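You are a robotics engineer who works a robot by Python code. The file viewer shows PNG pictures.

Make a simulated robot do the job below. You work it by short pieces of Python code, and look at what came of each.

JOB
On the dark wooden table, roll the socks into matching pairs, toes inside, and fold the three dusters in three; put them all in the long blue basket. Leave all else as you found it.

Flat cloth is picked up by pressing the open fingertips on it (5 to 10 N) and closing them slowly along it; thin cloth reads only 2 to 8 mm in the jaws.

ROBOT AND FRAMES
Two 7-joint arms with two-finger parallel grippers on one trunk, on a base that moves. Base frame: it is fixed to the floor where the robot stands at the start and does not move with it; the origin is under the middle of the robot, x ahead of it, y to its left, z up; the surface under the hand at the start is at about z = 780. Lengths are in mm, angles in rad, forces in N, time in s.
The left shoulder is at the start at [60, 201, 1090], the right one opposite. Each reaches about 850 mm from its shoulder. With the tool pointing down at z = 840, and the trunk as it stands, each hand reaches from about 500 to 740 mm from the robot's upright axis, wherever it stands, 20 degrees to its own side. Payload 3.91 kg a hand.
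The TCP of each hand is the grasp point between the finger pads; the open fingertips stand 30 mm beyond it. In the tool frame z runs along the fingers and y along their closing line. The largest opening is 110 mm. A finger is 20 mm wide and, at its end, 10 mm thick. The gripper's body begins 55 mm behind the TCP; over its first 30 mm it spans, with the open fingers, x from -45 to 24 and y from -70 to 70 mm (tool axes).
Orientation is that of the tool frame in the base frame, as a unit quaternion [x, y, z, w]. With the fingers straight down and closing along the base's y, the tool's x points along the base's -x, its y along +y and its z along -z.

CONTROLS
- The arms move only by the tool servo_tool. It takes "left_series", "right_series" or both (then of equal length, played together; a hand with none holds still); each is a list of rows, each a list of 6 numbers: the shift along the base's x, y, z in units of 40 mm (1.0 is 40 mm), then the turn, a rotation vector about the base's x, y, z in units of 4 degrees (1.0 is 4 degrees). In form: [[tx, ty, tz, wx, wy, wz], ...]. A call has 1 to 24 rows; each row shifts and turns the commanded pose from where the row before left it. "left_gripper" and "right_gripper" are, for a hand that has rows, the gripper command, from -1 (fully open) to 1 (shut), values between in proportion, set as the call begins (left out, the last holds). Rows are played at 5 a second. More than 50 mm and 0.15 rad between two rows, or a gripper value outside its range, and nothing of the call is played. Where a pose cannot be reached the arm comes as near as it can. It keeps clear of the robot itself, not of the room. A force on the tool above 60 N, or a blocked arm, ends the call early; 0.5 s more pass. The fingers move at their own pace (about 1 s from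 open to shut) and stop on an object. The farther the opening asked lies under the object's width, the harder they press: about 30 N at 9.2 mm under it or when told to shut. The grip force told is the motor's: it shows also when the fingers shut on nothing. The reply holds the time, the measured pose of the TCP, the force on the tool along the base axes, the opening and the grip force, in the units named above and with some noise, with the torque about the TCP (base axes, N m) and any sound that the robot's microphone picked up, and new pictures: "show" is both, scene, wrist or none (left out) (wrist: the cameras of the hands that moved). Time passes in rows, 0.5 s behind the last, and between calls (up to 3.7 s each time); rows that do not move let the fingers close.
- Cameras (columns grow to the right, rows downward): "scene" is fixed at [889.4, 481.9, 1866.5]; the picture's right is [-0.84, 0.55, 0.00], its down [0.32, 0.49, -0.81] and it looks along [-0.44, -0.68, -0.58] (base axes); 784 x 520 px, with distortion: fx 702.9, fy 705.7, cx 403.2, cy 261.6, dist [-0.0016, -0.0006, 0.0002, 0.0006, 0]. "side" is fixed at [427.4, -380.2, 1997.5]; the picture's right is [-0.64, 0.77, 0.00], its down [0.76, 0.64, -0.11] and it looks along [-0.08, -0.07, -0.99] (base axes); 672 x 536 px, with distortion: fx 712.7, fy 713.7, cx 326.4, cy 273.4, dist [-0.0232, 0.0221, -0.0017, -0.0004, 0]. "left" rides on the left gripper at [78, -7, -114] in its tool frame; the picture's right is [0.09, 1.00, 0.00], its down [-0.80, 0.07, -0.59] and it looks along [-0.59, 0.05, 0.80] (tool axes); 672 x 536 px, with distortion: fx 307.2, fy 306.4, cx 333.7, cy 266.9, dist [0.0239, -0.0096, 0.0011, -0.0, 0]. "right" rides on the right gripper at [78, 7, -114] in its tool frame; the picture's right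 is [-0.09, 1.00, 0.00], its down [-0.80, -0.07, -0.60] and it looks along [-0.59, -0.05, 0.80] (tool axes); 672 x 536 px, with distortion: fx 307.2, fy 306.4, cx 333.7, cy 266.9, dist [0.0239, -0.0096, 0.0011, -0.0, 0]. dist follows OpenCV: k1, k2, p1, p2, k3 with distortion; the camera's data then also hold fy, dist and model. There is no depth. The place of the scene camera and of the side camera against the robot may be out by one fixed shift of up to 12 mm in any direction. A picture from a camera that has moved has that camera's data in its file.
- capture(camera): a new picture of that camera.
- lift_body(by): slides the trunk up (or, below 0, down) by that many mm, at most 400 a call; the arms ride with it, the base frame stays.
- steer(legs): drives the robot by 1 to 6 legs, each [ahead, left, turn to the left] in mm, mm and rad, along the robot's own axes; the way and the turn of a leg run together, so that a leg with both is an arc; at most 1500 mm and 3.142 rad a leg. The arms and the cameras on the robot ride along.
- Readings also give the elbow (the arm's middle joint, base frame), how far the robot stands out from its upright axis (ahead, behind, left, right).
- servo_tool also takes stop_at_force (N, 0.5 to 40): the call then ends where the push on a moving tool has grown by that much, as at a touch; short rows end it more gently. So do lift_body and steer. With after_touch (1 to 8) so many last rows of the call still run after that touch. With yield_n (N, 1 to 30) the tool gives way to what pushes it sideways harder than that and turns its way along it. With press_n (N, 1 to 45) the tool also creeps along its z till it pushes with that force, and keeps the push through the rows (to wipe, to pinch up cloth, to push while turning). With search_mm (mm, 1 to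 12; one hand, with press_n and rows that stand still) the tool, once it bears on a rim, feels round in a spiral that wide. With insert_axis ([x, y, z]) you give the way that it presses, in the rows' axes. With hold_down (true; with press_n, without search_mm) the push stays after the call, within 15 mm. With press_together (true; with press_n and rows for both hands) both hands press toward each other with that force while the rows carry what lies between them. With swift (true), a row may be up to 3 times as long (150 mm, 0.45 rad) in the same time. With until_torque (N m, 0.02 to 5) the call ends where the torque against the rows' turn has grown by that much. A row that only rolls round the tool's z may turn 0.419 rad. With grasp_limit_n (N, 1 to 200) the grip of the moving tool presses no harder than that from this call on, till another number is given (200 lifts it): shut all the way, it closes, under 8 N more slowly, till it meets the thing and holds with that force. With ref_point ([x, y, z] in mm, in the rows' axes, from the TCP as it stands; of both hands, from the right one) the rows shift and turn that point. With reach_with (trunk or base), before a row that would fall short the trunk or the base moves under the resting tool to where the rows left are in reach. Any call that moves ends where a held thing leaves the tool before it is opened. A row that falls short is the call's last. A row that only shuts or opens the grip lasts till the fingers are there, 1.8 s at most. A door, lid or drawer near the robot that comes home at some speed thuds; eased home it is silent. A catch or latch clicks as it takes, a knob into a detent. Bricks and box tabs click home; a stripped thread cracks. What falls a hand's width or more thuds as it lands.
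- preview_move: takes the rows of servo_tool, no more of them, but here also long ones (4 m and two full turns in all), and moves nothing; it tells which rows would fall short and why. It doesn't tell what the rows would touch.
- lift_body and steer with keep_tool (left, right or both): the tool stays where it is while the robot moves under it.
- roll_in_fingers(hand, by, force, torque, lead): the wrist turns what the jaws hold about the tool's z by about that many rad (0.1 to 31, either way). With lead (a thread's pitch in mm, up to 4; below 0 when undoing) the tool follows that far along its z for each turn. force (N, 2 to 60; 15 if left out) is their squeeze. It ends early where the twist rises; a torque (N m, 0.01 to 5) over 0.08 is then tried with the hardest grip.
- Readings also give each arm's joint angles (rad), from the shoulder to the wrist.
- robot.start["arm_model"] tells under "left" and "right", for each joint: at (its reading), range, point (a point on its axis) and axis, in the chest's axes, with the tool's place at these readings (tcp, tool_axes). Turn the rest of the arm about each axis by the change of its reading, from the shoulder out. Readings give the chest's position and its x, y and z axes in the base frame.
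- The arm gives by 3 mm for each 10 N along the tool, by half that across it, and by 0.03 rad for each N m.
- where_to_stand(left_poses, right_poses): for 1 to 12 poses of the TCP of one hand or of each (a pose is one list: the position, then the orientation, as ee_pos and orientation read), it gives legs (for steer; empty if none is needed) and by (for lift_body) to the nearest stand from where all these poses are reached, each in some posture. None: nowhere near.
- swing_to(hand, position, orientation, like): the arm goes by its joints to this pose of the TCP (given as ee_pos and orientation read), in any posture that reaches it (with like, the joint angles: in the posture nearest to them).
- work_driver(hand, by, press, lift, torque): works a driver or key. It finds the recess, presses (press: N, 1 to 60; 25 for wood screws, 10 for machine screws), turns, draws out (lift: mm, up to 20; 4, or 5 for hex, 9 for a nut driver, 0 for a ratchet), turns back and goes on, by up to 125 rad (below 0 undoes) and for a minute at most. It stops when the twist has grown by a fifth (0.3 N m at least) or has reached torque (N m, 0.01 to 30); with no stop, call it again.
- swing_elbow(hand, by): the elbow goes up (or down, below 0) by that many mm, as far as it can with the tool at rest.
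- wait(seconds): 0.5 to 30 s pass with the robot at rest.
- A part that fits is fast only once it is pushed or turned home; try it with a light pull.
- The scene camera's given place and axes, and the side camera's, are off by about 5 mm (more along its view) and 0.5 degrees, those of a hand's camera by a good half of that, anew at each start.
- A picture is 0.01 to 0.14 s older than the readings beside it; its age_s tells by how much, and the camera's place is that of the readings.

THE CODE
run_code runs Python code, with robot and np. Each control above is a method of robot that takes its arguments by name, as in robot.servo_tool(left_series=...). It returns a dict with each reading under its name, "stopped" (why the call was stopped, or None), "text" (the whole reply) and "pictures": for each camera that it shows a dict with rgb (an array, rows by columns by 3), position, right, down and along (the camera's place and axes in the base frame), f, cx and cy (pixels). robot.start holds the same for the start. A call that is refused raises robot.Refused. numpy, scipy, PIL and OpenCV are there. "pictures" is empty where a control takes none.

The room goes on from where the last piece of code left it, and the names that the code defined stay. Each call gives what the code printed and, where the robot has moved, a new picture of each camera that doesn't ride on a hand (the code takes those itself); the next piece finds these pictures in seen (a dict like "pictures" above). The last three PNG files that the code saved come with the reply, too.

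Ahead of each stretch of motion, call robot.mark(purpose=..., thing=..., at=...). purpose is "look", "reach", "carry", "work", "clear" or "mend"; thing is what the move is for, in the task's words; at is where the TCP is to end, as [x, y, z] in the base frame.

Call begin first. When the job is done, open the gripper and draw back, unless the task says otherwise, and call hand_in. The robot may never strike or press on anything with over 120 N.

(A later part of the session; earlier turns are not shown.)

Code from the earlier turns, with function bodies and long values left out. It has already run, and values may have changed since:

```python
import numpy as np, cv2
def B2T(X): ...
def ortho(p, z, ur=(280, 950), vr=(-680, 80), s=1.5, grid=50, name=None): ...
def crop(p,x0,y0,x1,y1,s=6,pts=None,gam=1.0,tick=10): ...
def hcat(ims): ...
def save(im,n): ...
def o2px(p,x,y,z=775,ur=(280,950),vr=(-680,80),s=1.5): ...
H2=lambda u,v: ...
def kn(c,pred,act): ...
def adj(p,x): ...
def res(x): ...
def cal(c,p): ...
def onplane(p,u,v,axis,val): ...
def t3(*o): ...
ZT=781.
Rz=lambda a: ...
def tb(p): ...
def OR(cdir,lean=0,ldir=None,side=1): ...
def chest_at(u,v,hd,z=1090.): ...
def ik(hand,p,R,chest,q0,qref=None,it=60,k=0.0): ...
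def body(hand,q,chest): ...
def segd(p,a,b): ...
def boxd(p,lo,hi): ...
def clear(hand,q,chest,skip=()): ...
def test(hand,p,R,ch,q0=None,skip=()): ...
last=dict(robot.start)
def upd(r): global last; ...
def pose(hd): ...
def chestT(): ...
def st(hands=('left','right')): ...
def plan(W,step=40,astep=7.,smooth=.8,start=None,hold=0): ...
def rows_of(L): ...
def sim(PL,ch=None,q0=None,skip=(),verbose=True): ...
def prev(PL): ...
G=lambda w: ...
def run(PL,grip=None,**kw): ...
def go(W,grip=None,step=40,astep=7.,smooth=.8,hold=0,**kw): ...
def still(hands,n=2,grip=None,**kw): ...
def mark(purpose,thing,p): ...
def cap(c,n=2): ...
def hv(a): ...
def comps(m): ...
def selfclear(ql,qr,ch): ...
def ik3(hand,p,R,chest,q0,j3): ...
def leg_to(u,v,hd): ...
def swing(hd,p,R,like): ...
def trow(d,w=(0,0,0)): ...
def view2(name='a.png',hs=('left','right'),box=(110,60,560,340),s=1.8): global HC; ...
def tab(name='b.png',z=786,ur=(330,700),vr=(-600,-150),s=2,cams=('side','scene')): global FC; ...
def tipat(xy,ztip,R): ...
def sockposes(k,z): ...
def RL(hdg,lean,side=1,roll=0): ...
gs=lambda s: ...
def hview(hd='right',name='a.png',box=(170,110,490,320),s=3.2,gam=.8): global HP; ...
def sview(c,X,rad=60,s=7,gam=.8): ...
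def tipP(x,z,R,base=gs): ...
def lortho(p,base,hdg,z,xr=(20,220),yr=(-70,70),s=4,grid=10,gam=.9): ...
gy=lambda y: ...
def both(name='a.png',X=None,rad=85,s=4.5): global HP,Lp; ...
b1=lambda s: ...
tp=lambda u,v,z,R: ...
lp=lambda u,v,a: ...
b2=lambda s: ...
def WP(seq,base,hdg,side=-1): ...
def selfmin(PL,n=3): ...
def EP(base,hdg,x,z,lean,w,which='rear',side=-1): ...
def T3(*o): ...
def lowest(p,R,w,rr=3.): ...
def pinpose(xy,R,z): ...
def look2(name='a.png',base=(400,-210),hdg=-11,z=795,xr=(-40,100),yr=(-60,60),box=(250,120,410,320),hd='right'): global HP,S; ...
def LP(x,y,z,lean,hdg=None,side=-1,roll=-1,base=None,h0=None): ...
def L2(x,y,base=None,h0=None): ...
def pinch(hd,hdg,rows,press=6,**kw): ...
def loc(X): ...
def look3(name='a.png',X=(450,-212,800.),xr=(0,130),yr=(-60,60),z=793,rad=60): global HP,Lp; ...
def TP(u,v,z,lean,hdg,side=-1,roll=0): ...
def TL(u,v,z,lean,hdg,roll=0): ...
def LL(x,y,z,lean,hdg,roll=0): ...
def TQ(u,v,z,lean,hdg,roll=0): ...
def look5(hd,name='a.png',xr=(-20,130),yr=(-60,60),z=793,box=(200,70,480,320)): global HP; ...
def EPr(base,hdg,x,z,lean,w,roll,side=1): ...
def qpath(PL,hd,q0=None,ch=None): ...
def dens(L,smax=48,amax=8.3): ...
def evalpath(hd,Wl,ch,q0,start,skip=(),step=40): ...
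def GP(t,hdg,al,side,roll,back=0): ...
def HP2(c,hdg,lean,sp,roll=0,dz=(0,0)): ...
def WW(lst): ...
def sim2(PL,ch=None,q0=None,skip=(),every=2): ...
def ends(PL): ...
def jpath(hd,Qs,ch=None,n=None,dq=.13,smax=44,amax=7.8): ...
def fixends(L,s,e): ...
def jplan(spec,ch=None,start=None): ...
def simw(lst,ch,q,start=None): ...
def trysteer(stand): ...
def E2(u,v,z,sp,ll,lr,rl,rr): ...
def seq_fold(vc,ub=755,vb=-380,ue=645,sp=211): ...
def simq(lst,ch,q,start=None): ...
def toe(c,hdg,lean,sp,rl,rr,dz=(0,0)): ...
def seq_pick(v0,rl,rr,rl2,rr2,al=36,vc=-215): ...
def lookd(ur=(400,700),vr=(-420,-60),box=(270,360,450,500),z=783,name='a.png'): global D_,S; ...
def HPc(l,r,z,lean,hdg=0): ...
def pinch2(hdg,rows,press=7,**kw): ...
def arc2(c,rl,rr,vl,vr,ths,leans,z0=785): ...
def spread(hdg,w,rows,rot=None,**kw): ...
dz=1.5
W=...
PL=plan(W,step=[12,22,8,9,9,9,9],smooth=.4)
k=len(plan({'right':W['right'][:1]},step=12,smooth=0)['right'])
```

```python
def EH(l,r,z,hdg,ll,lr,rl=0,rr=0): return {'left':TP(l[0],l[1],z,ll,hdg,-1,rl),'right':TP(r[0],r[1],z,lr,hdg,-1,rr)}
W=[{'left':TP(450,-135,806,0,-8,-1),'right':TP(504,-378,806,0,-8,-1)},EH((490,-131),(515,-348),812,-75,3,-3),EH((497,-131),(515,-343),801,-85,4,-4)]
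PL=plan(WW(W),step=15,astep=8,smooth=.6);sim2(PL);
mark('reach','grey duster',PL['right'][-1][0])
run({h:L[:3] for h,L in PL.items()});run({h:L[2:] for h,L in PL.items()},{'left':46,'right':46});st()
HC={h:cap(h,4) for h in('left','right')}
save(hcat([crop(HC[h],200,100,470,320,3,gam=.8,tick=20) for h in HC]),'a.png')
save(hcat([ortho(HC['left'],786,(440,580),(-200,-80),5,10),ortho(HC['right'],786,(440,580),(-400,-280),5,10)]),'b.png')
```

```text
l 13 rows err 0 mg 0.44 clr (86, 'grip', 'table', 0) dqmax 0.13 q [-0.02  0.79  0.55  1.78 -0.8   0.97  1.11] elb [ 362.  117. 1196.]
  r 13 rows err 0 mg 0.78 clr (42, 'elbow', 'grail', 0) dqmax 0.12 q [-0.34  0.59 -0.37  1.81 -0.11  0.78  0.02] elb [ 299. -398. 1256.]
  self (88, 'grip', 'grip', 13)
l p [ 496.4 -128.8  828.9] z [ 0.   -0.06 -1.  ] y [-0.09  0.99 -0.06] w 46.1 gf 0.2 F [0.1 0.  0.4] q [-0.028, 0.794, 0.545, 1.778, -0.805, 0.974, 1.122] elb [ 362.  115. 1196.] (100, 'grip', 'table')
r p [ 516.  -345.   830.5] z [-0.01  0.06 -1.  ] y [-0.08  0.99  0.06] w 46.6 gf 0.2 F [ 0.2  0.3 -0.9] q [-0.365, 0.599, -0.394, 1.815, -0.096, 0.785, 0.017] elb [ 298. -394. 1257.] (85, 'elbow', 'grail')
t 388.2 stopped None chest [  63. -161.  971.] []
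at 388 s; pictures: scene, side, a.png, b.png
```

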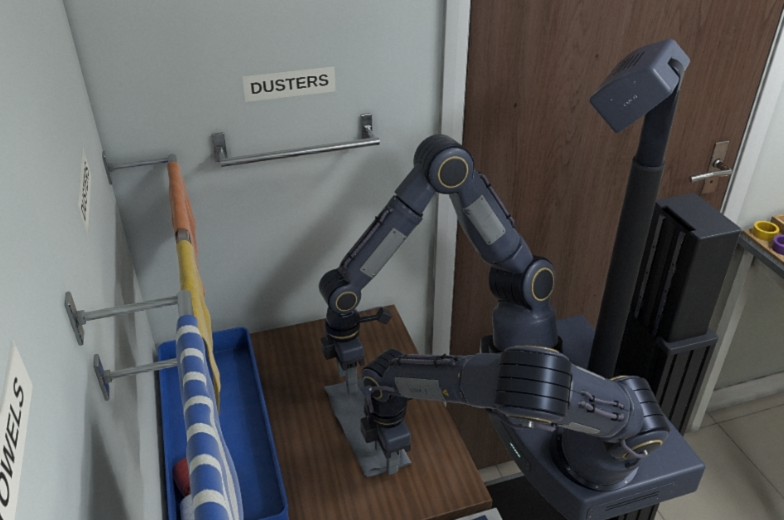

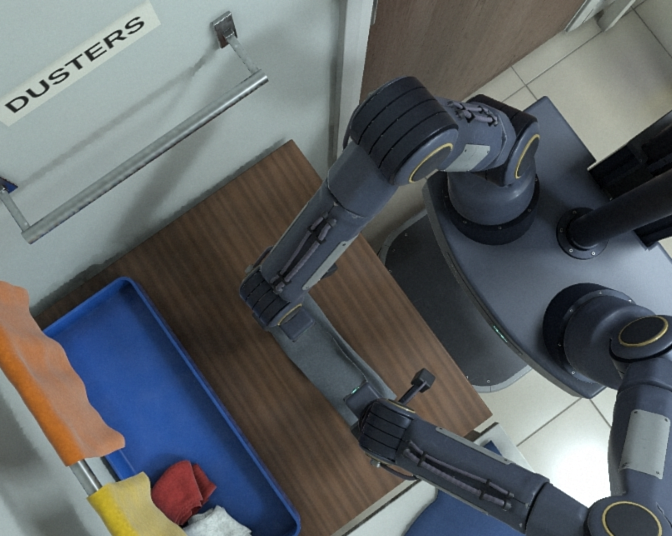

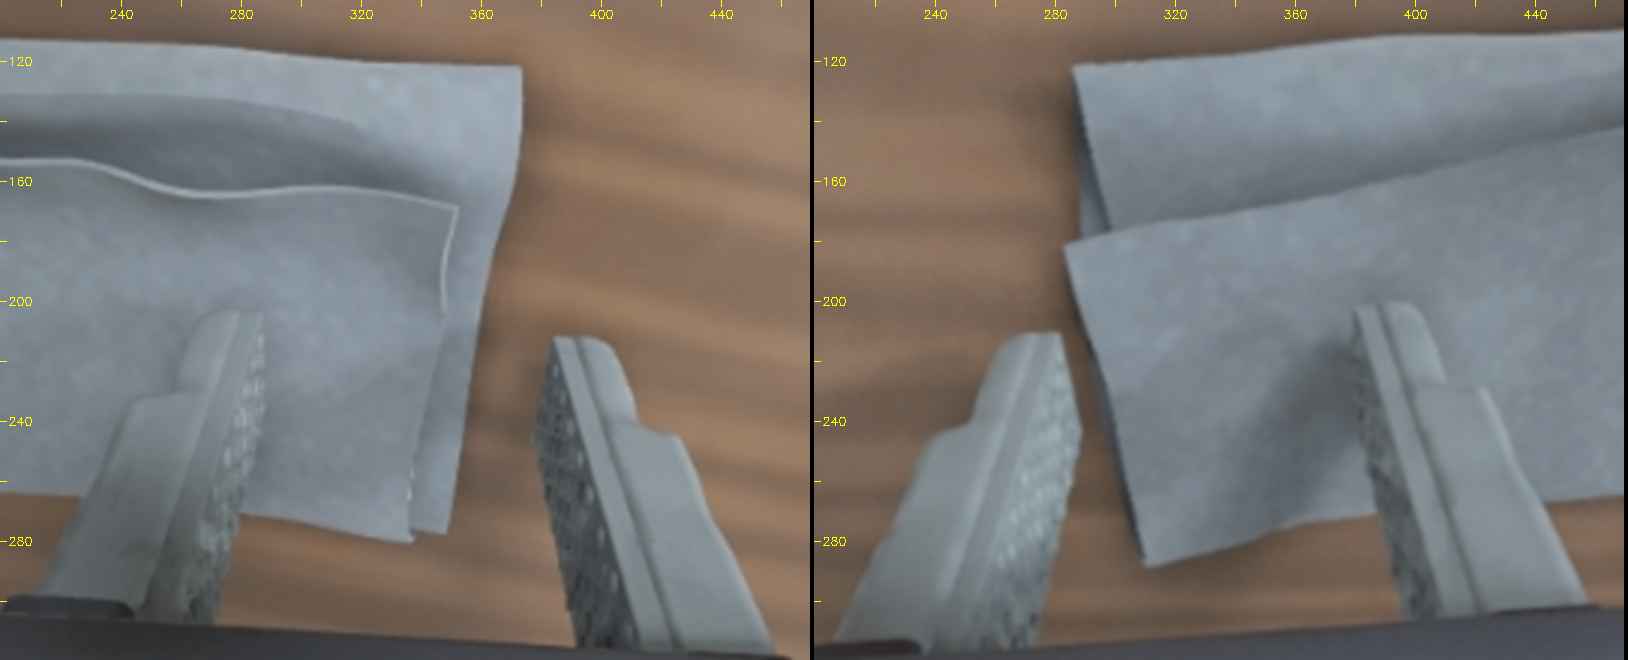

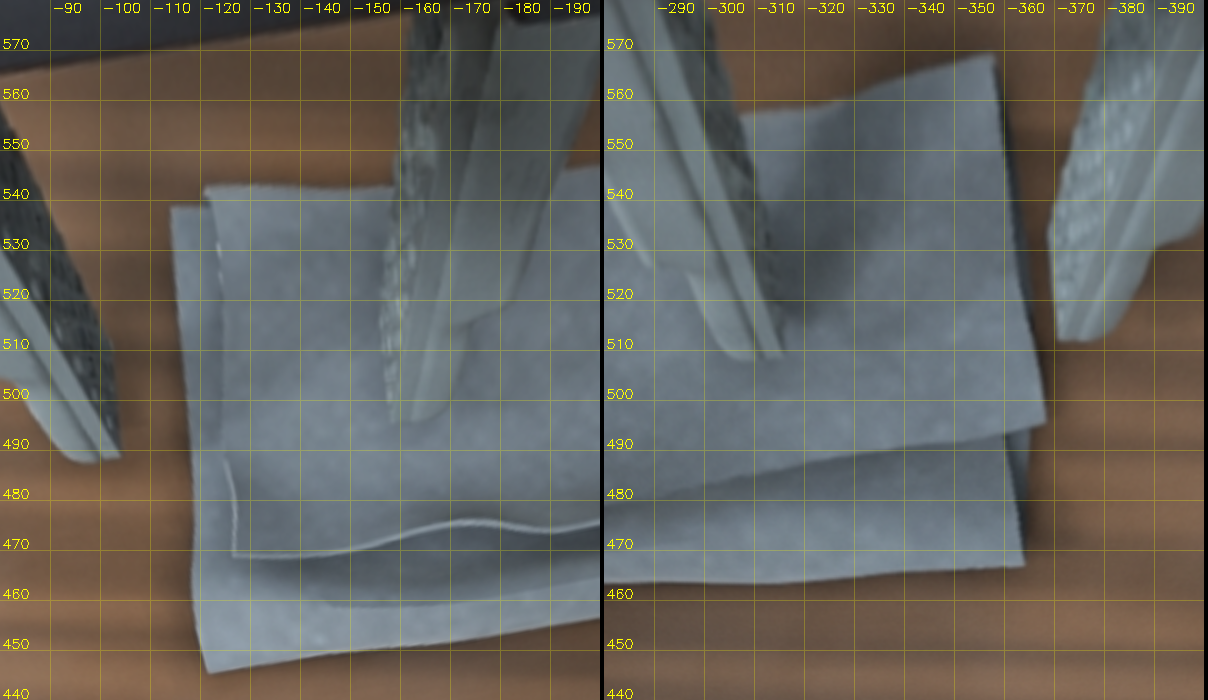

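```python
W=[EH((497,-136.5),(518,-345.5),786,-85,4,-4)]
mark('reach','grey duster',W[0]['right'][0])
go(WW(W),step=8,smooth=.3)
mark('work','grey duster',W[0]['right'][0])
still(['left','right'],5,press_n=7);st()
for h in('left','right'):print(h,B2T(last[h+'_moment']).round(2))
view2('a.png',box=(220,120,460,320),s=3.2)
```

```text
l p [ 497.2 -134.5  812. ] z [ 0.   -0.06 -1.  ] y [-0.09  0.99 -0.06] w 46.1 gf 0.1 F [-0.6 -0.7  7.7] q [-0.044, 0.833, 0.515, 1.778, -0.834, 0.929, 1.147] elb [ 371.  108. 1189.] (82, 'grip', 'table')
r p [ 518.  -346.8  811.7] z [-0.01  0.07 -1.  ] y [-0.08  0.99  0.07] w 46.2 gf 0.0 F [-0.3  0.4  7.1] q [-0.333, 0.642, -0.382, 1.817, -0.087, 0.733, -0.002] elb [ 311. -394. 1249.] (80, 'elbow', 'grail')
t 390.3 stopped None chest [  62. -161.  971.] []
left [0.26 0.05 0.01]
right [-0.24  0.02  0.  ]
at 390 s; pictures: scene, side, a.png
```

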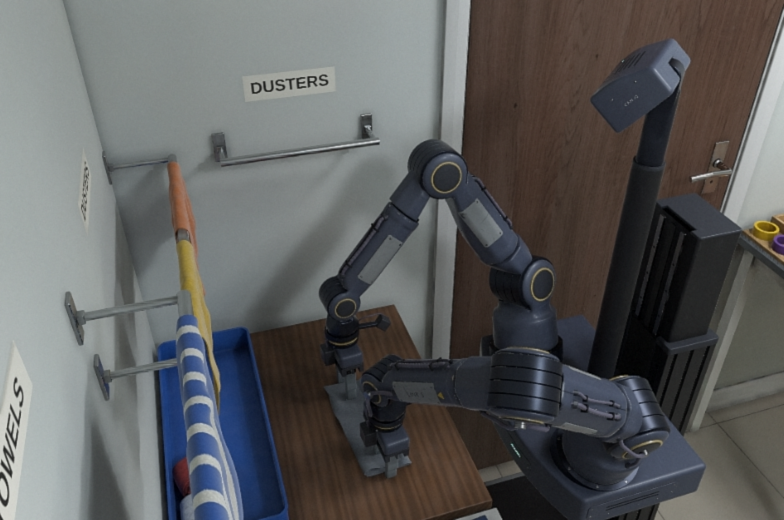

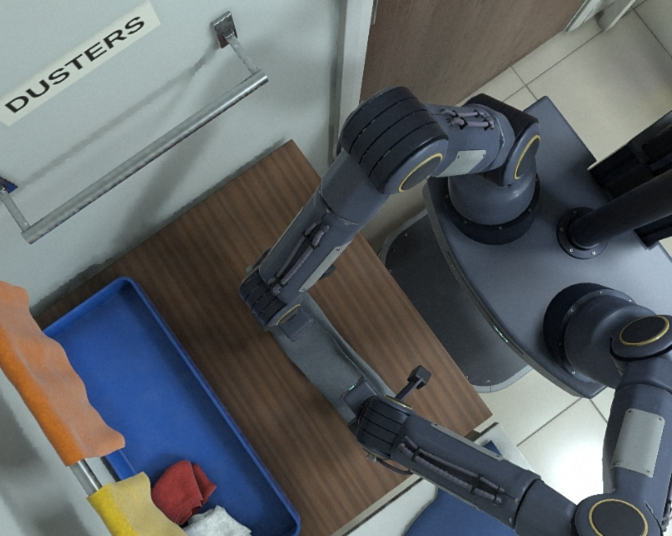

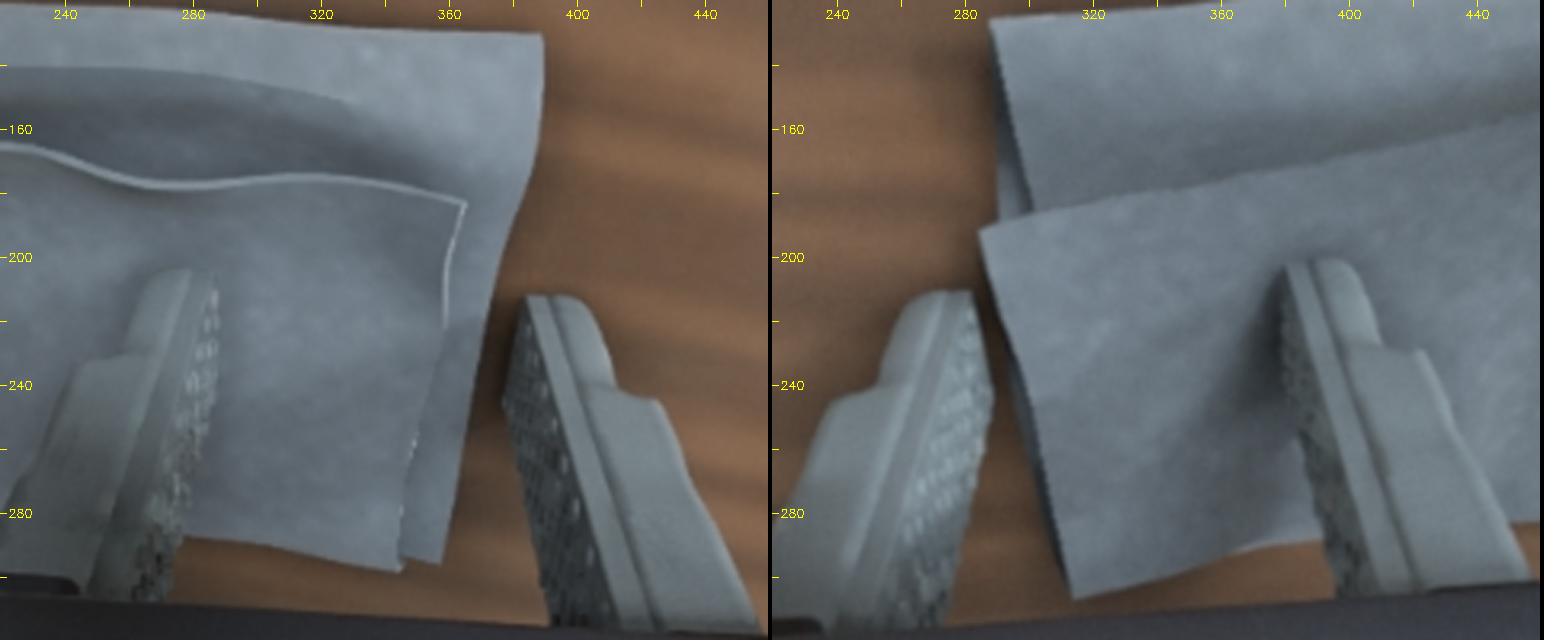

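```python
ax=hv(5)
upd(robot.servo_tool(left_series=[trow([0,0,-.5],1.0*ax)]+[[0]*6]*2,right_series=[trow([0,0,-.5],-1.1*ax)]+[[0]*6]*2,press_n=8));st()
for h in('left','right'):print(h,B2T(last[h+'_moment']).round(2))
```

```text
l p [ 497.2 -134.8  811.7] z [ 0.01 -0.05 -1.  ] y [-0.09  0.99 -0.05] w 46.1 gf 0.1 F [-1.  -0.9  6.9] q [-0.054, 0.834, 0.51, 1.777, -0.838, 0.935, 1.154] elb [ 370.  105. 1189.] (83, 'grip', 'table')
r p [ 517.8 -346.4  811.2] z [-0.    0.05 -1.  ] y [-0.09  0.99  0.05] w 46.4 gf 0.0 F [-0.6 -0.1  6.4] q [-0.349, 0.644, -0.393, 1.82, -0.101, 0.726, 0.014] elb [ 311. -389. 1249.] (83, 'elbow', 'grail')
t 391.3 stopped None chest [  62. -161.  971.] []
left [0.19 0.07 0.03]
right [-0.14  0.1  -0.04]
at 391 s; pictures: scene, side
```

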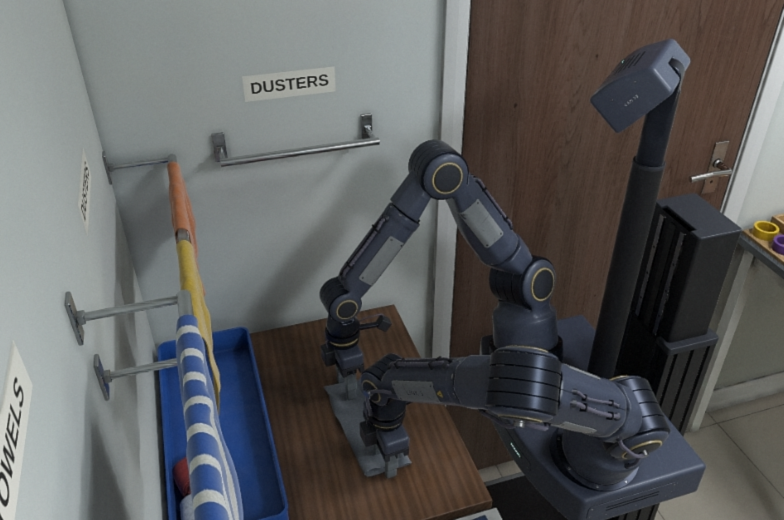

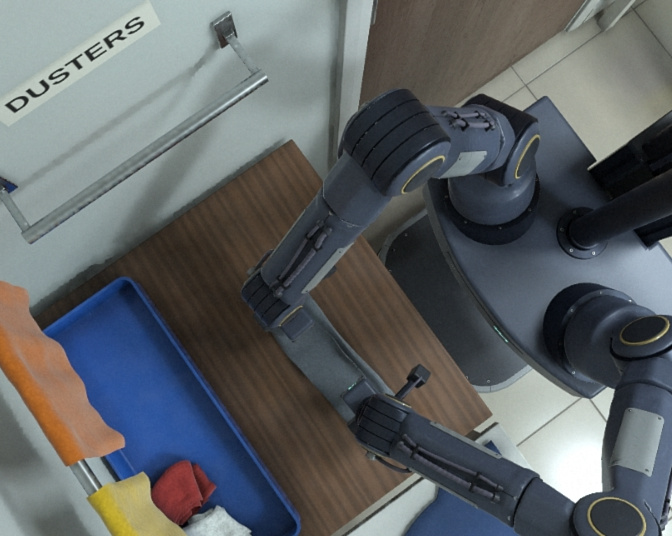

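```python
pinch2({'left':-85,'right':95},[2,7,7,4,0,0],7);st()
view2('a.png',box=(220,100,460,320),s=3.2)
```

```text
l p [ 499.6 -154.5  812.5] z [ 0.01 -0.06 -1.  ] y [-0.09  0.99 -0.06] w 3.7 gf 29.8 F [0.4 1.6 6.2] q [-0.099, 0.864, 0.508, 1.738, -0.833, 0.946, 1.176] elb [ 377.   91. 1186.] (84, 'grip', 'table')
r p [ 517.  -327.8  811.7] z [-0.    0.05 -1.  ] y [-0.09  0.99  0.05] w 9.9 gf 30.4 F [ 0.7 -1.8  6.5] q [-0.389, 0.658, -0.389, 1.822, -0.096, 0.723, 0.058] elb [ 311. -380. 1249.] (83, 'grip', 'table')
t 392.6 stopped None chest [  62. -161.  971.] []
at 393 s; pictures: scene, side, a.png
```

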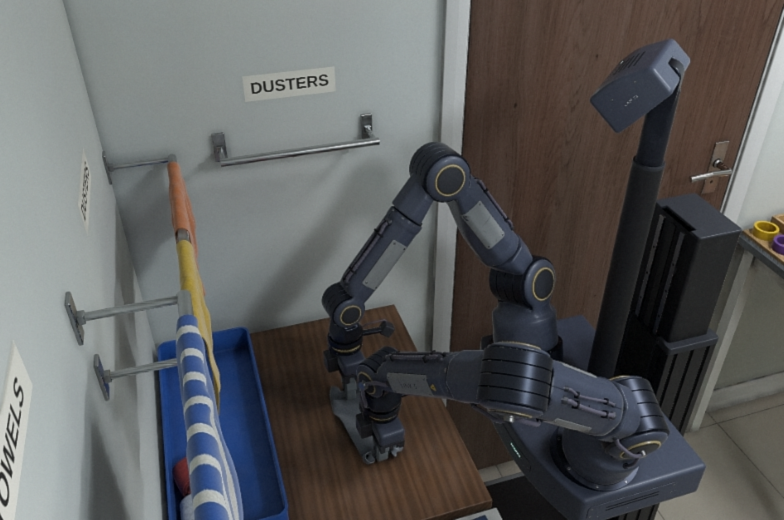

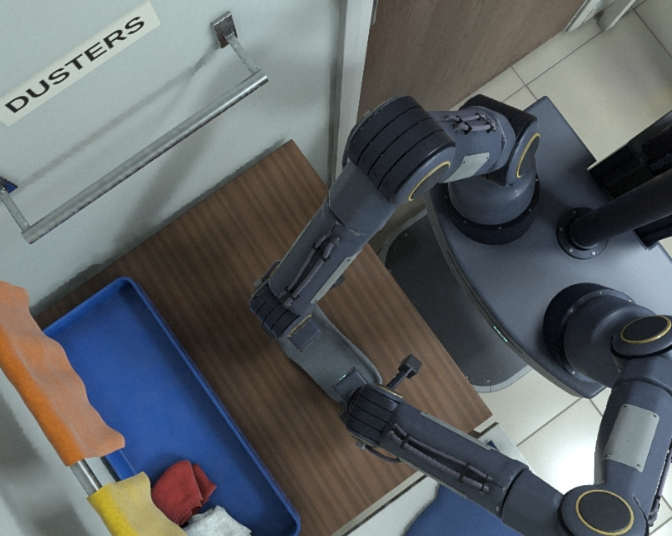

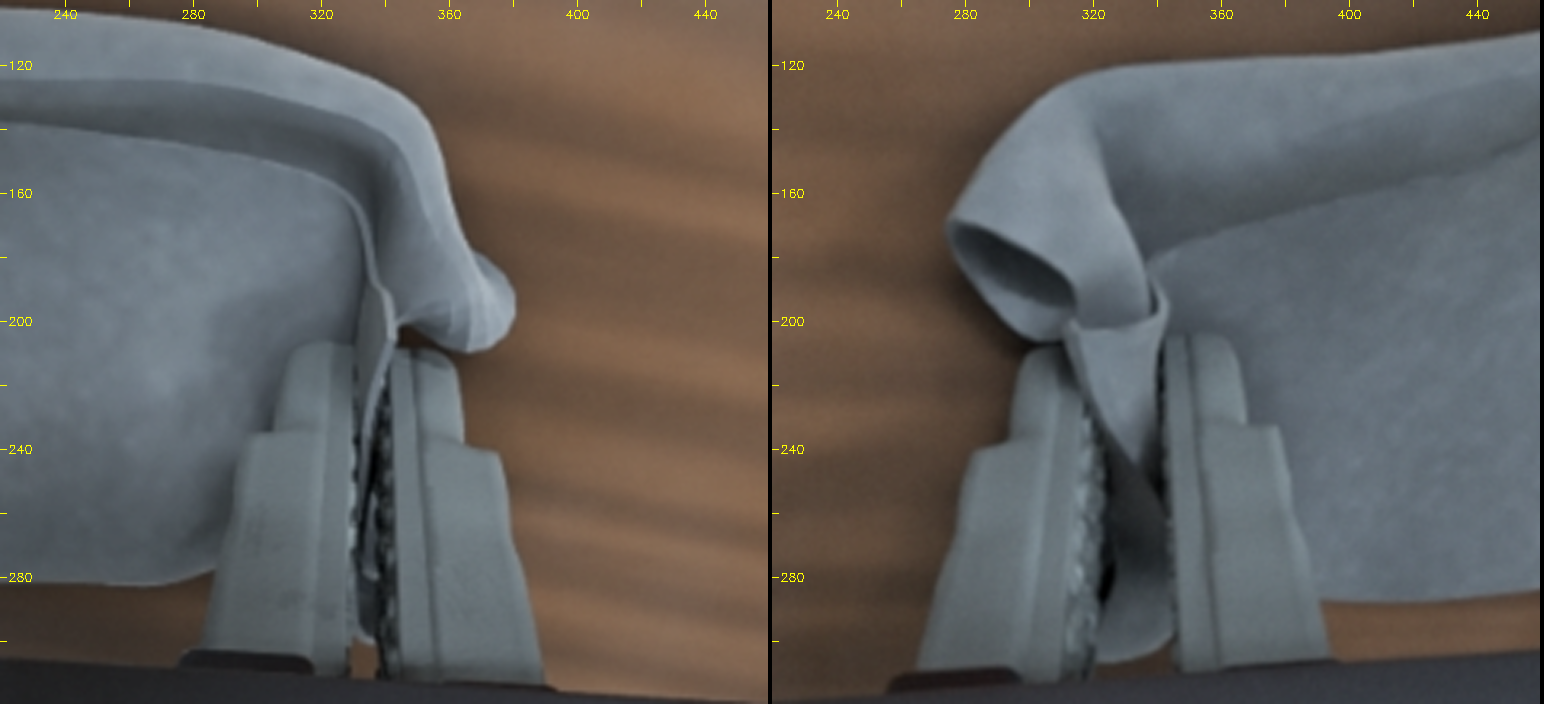

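```python
WALLS=[([691,-546,ZT],[699,-44,838]),([878,-546,ZT],[886,-44,838]),([691,-546,ZT],[886,-537,838]),([691,-54,ZT],[886,-44,838])]
def handpts(p,R,w=10):
    P=[[x,y,z] for x in(-24,24) for y in(-70,-35,0,35,70) for z in(-55,-70,-85)]+[[-45,y,z] for y in(-22,22) for z in(-55,-85)]
    P+=[[x,s*(w/2+t),z] for x in(-10,10) for s in(-1,1) for t,z in((10,30),(14,0),(18,-30))]
    P+=[[x,y,z] for x in(60,102) for y in(-28,28) for z in(-98,-135)]+[[x,0,-125] for x in(35,48)]
    return p+np.array(P,float)@R.T
def rimclr(L,w=10): return min((round(min(boxd(x,*b) for b in WALLS for x in handpts(p,R,w))),i) for i,(p,R) in enumerate(L))
def seq_carry(c,hdg0,ub,vb,sp,roll,ll=18,lr=0,zf=795):
    def E(u,v,z,hdg,ll,lr,r):
        d=hv(hdg)*sp/2;return EH((u-d[0],v-d[1]),(u+d[0],v+d[1]),z,hdg,ll,lr,r,r)
    return [E(c[0]+4,c[1],820,hdg0,6,-5,0),E(c[0]+70,c[1]-45,872,(hdg0-90)/2,10,-4,roll*.4),E(690,vb+15,878,-90,ll,lr,roll*.85),E(ub-15,vb,862,-90,ll,lr,roll),E(ub,vb,zf,-90,ll,lr,roll)]
for ub,vb,roll in((770,-385,-20),(800,-380,-28),(815,-380,-32),(825,-375,-35)):
    PL=plan(WW(seq_carry((508,-241),-85,ub,vb,176,roll)),step=25);print(ub,vb,roll,{h:rimclr(PL[h]) for h in PL});sim2(PL,skip=('basket',))
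```

```text
770 -385 -20 {'left': (20, 18), 'right': (29, 18)}
  l 18 rows err 0 mg 0.46 clr (47, 'wristj', 'yellow', 14) dqmax 0.15 q [-0.31  1.47  0.58  0.49 -0.88  1.    0.69] elb [ 442.  -42. 1038.]
  r 18 rows err 0 mg 0.83 clr (43, 'wristj', 'orange', 14) dqmax 0.1 q [ 0.01  1.01 -0.34  0.93  0.01  0.82 -0.21] elb [ 407. -426. 1139.]
  self (43, 'grip', 'grip', 0)
800 -380 -28 {'left': (29, 12), 'right': (21, 19)}
  l 19 rows err 0 mg 0.47 clr (52, 'wristj', 'yellow', 16) dqmax 0.15 q [-0.3   1.48  0.55  0.5  -0.96  0.87  0.76] elb [ 442.  -43. 1034.]
  r 19 rows err 0 mg 0.83 clr (42, 'elbow', 'grail', 14) dqmax 0.11 q [ 0.02  1.03 -0.31  0.94  0.02  0.66 -0.21] elb [ 409. -428. 1134.]
  self (43, 'grip', 'grip', 0)
815 -380 -32 {'left': (21, 20), 'right': (16, 20)}
  l 20 rows err 0 mg 0.45 clr (55, 'wristj', 'yellow', 16) dqmax 0.15 q [-0.31  1.5   0.53  0.48 -1.01  0.81  0.79] elb [ 442.  -47. 1029.]
  r 20 rows err 0 mg 0.83 clr (38, 'elbow', 'grail', 14) dqmax 0.11 q [ 0.04  1.04 -0.28  0.94  0.02  0.57 -0.22] elb [ 411. -431. 1129.]
  self (43, 'grip', 'grip', 0)
825 -375 -35 {'left': (16, 20), 'right': (13, 20)}
  l 20 rows err 0 mg 0.47 clr (59, 'wristj', 'yellow', 16) dqmax 0.15 q [-0.3   1.5   0.51  0.5  -1.05  0.75  0.84] elb [ 443.  -45. 1029.]
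  r 20 rows err 0 mg 0.83 clr (38, 'elbow', 'grail', 14) dqmax 0.11 q [ 0.04  1.05 -0.27  0.94  0.01  0.51 -0.22] elb [ 413. -430. 1127.]
  self (43, 'grip', 'grip', 0)
at 393 s; pictures: none, as the robot has not moved
```

```python
d=hv(-85)*176/2
W=[EH((512-d[0],-243-d[1]),(512+d[0],-243+d[1]),828,-85,7,-5)]
mark('carry','grey duster',W[0]['right'][0])
go(WW(W),step=12,smooth=.6);st()
view2('b.png',box=(130,40,530,340),s=1.9);lookd(z=825)
```

```text
l p [ 503.5 -152.   855.3] z [ 0.01 -0.12 -0.99] y [-0.08  0.99 -0.12] w 3.7 gf 29.8 F [ 0.4 -0.2  0.3] q [-0.052, 0.775, 0.574, 1.726, -0.738, 0.988, 1.089] elb [ 358.  111. 1202.] (123, 'grip', 'table')
r p [ 519.1 -332.8  855.4] z [-0.01  0.09 -1.  ] y [-0.09  0.99  0.09] w 8.8 gf 30.4 F [ 0.2  0.1 -1. ] q [-0.391, 0.56, -0.379, 1.784, -0.087, 0.857, 0.033] elb [ 287. -397. 1264.] (91, 'elbow', 'grail')
t 394.3 stopped None chest [  63. -161.  971.] []
at 394 s; pictures: scene, side, b.png, a.png
```

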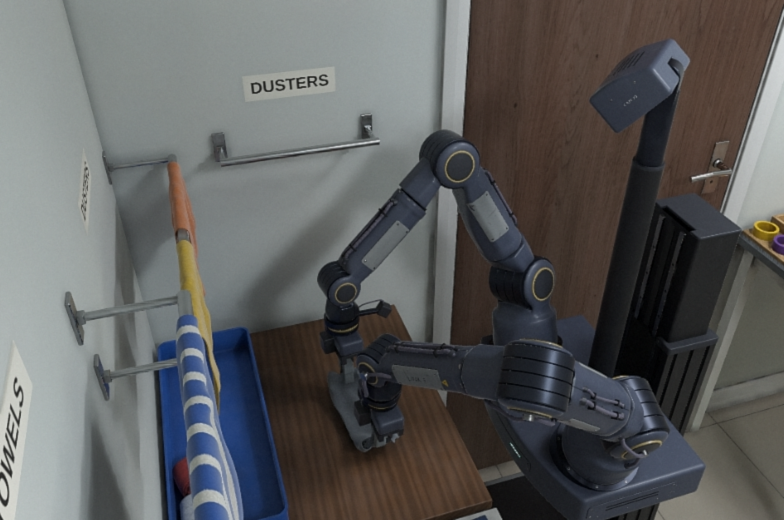

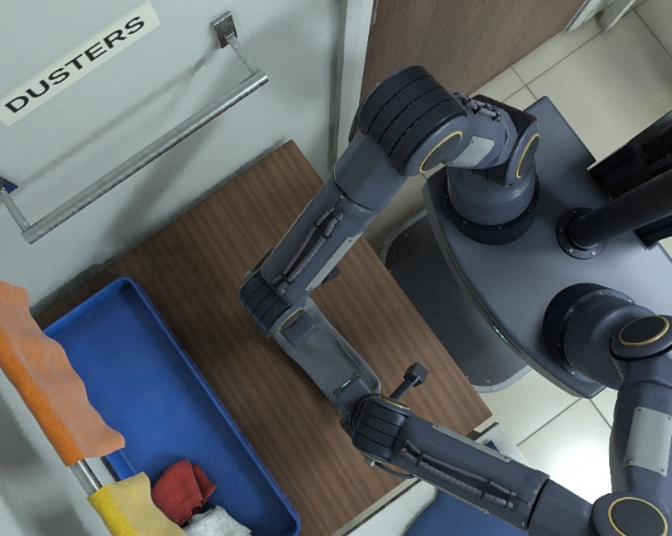

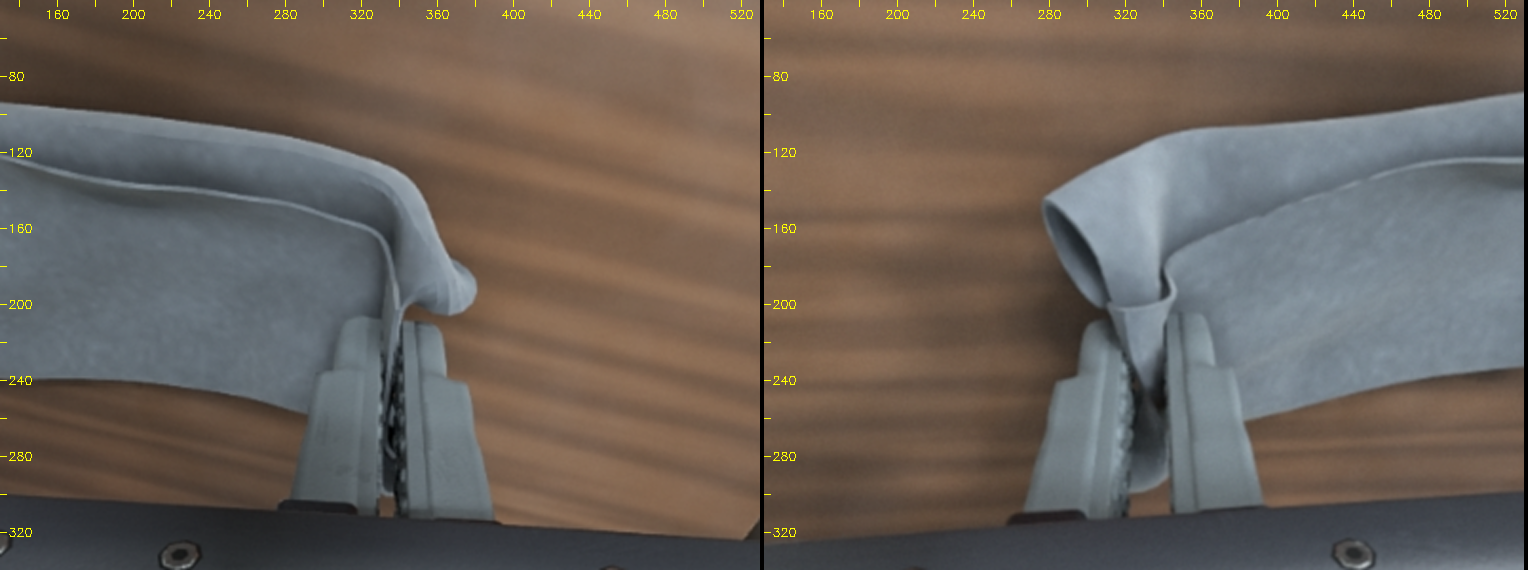

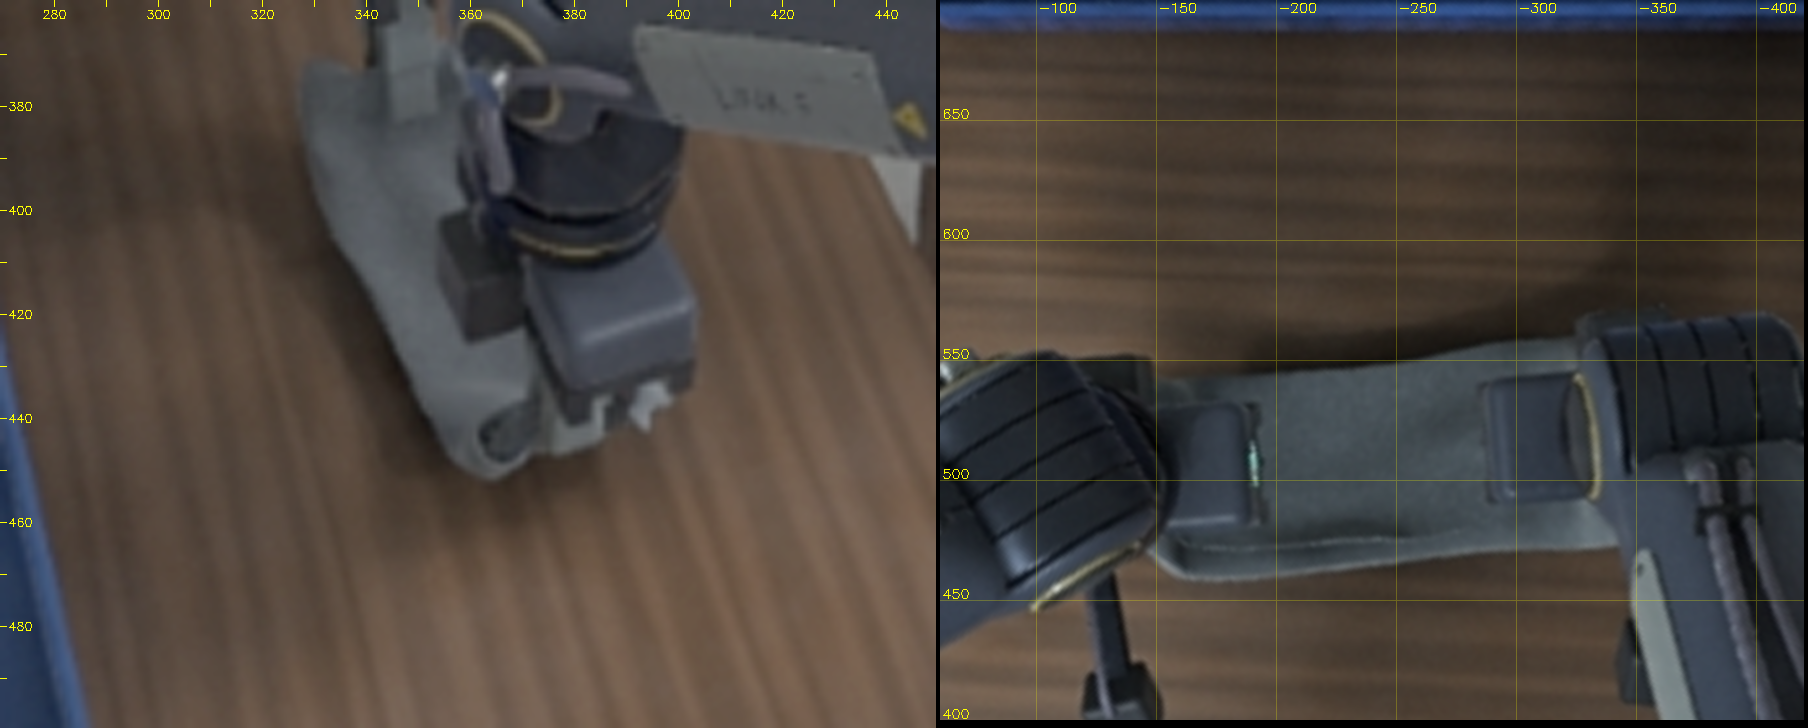

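```python
def EC(u,v,z,hdg,ll,lr,r,sp):
    d=hv(hdg)*sp/2;return EH((u-d[0],v-d[1]),(u+d[0],v+d[1]),z,hdg,ll,lr,r,r)
W=[EC(575,-290,878,-87,10,-5,-10,176),EC(690,-370,888,-90,18,-3,-26,176),EC(790,-386,868,-90,19,-2,-32,176),EC(814,-386,825,-90,19,-2,-32,176),EC(816,-386,803,-90,19,-2,-31,176)]
PL=plan(WW(W),step=[25,28,25,16,10]);print({h:rimclr(PL[h]) for h in PL});sim2(PL,skip=('basket',))
if prev(PL):
    mark('carry','grey duster',PL['right'][-1][0])
    run(PL);st();view2('b.png',box=(130,40,530,340),s=1.9)
```

```text
{'left': (30, 20), 'right': (23, 20)}
  l 20 rows err 0 mg 0.38 clr (56, 'wristj', 'yellow', 14) dqmax 0.13 q [-0.33  1.51  0.55  0.42 -0.97  0.85  0.74] elb [ 441.  -54. 1026.]
  r 20 rows err 0 mg 0.85 clr (31, 'elbow', 'grail', 12) dqmax 0.1 q [ 0.06  1.04 -0.28  0.89  0.07  0.64 -0.26] elb [ 412. -437. 1127.]
  self (59, 'grip', 'grip', 0)
preview: every row is in reach
l p [ 800.  -289.7  826.8] z [ 0.51 -0.28 -0.81] y [-0.    0.95 -0.33] w 3.7 gf 30.3 F [-0.6  0.2  0.4] q [-0.326, 1.487, 0.499, 0.463, -0.925, 0.824, 0.759] elb [ 440.  -51. 1035.] (14, 'grip', 'basket')
r p [ 800.2 -475.5  827.7] z [ 0.51  0.03 -0.86] y [-0.    1.    0.03] w 8.8 gf 29.9 F [ 0.1  0.3 -0.4] q [0.061, 1.023, -0.262, 0.908, 0.045, 0.634, -0.255] elb [ 408. -440. 1130.] (31, 'cam', 'basket')
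t 399.8 stopped None chest [  64. -162.  971.] []
at 400 s; pictures: scene, side, b.png
```

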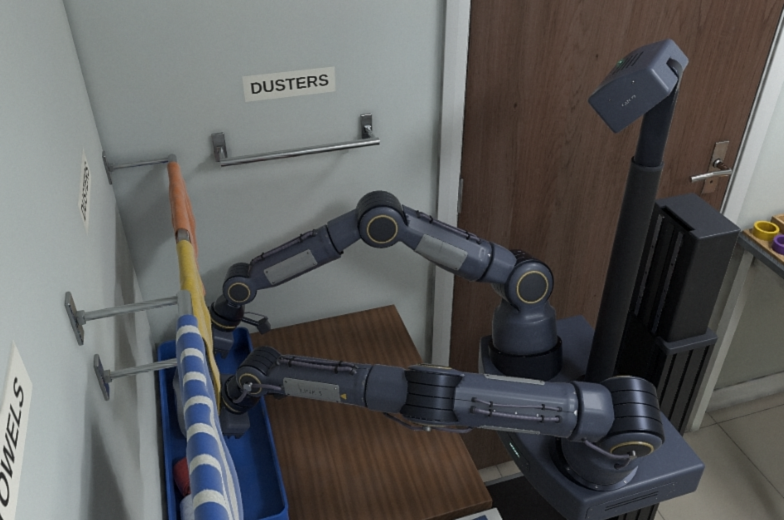

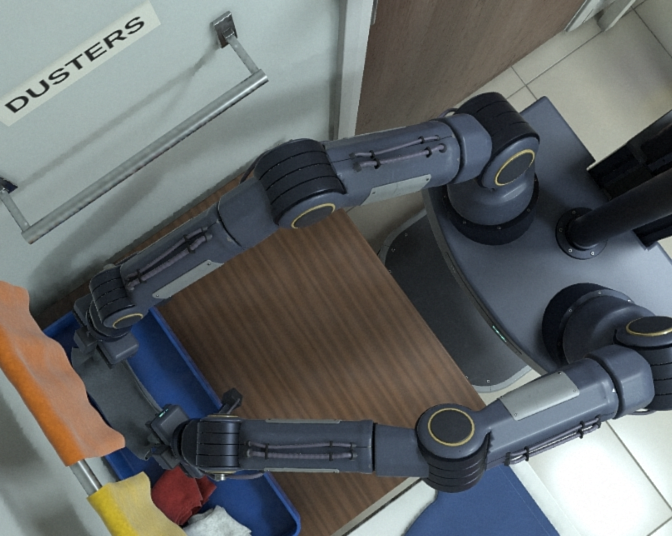

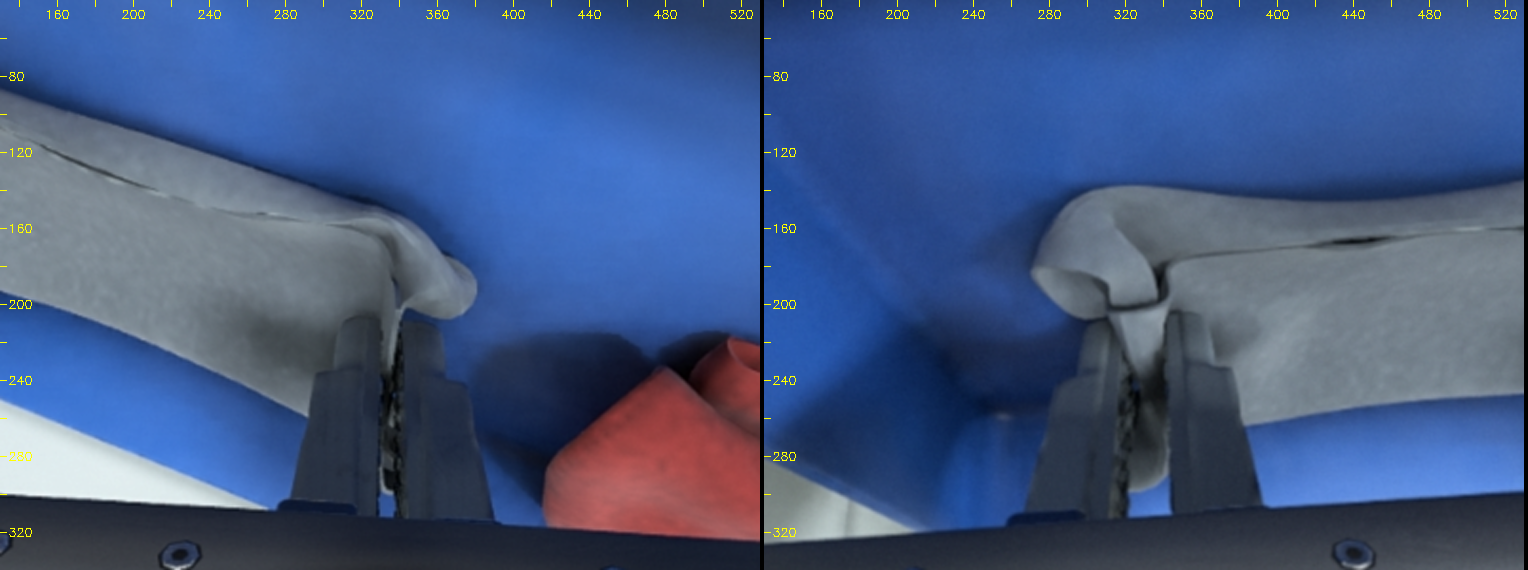

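```python
mark('clear','grey duster',pose('right')[0])
go(WW([EC(817,-386,797,-90,18,-2,-30,178)]),step=8,smooth=0)
spread({'left':90,'right':-90},38,[6,7,0]);st();view2('b.png',box=(130,40,530,340),s=1.9)
```

```text
l p [ 802.1 -275.9  822. ] z [ 0.5  -0.27 -0.82] y [ 0.    0.95 -0.31] w 37.7 gf 0.1 F [-0.3  0.   0.6] q [-0.304, 1.482, 0.501, 0.468, -0.915, 0.84, 0.723] elb [ 442.  -44. 1034.] (11, 'grip', 'basket')
r p [ 801.9 -487.5  823.6] z [ 0.5   0.03 -0.87] y [0.01 1.   0.04] w 37.9 gf 0.1 F [-0.1  0.2 -0.4] q [0.089, 1.045, -0.253, 0.853, 0.052, 0.679, -0.265] elb [ 412. -445. 1121.] (29, 'cam', 'basket')
t 402.1 stopped None chest [  64. -162.  971.] []
at 402 s; pictures: scene, side, b.png
```

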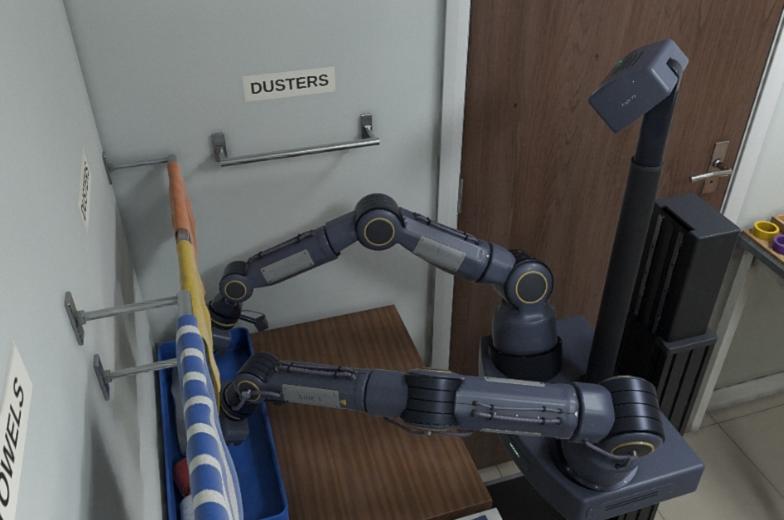

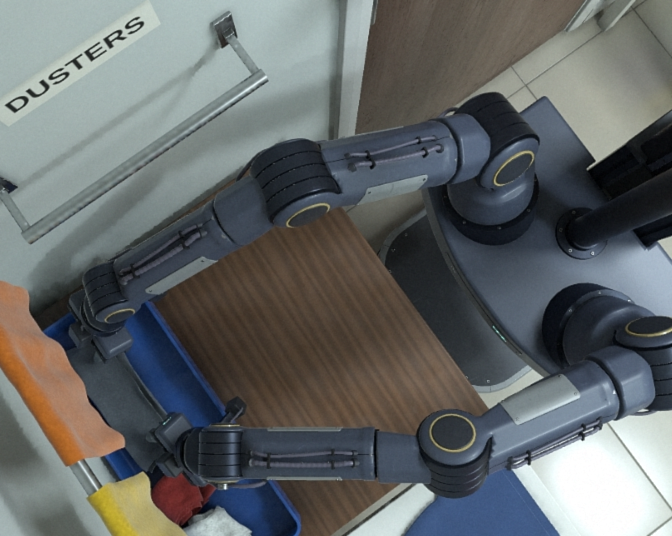

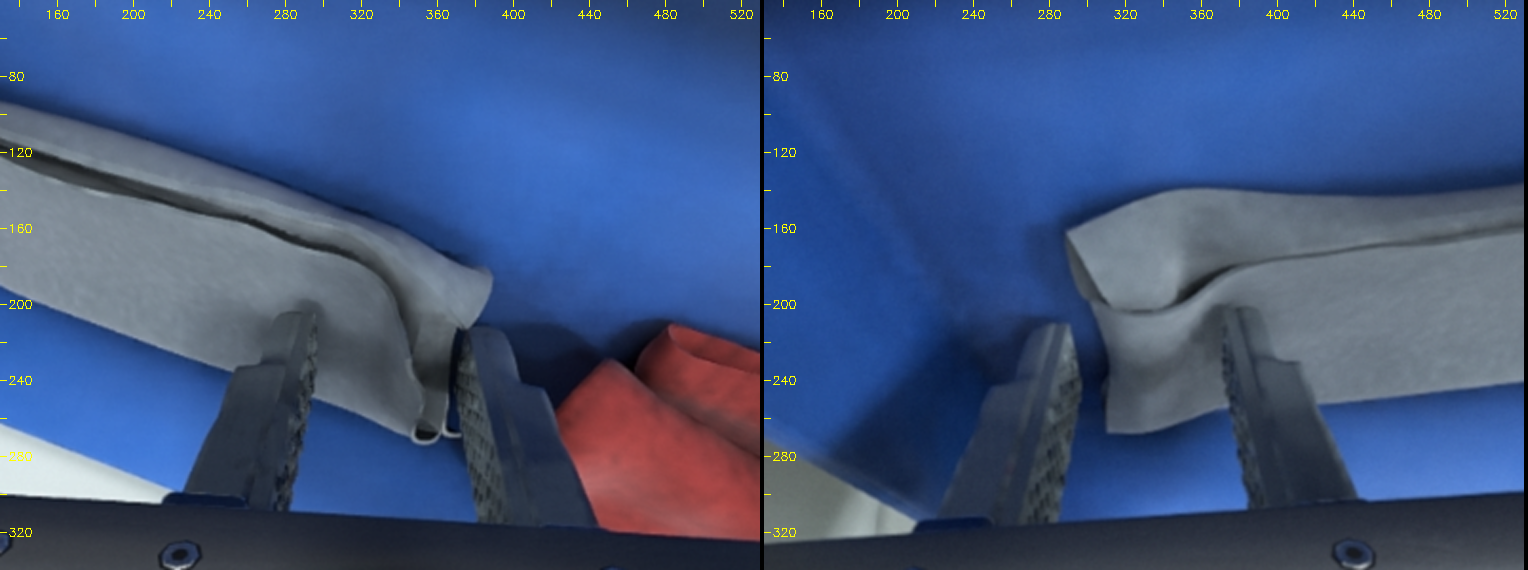

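```python
W=[EC(808,-384,815,-90,18,-2,-30,206),EC(780,-383,850,-90,17,-2,-29,215)]
mark('clear','grey duster',W[-1]['right'][0])
go(WW(W),step=[10,18]);st();view2('b.png',box=(110,80,560,340),s=1.75)
D_=cap('side',4);save(crop(D_,40,280,260,536,4,gam=.7,tick=20),'a.png')
```

```text
l p [ 765.2 -267.3  875.1] z [ 0.49 -0.26 -0.83] y [-0.    0.96 -0.29] w 37.7 gf 0.1 F [-0.1  0.1  0.3] q [-0.281, 1.272, 0.51, 0.763, -0.981, 0.857, 0.883] elb [ 431.   -9. 1095.] (61, 'wristj', 'yellow')
r p [ 765.6 -492.1  875.8] z [ 0.48  0.03 -0.87] y [-0.    1.    0.03] w 37.9 gf 0.1 F [-0.2  0.6 -0.5] q [0.042, 0.866, -0.276, 1.031, 0.024, 0.698, -0.265] elb [ 377. -448. 1173.] (34, 'grip', 'rwall')
t 403.8 stopped None chest [  63. -162.  971.] []
at 404 s; pictures: scene, side, b.png, a.png
```

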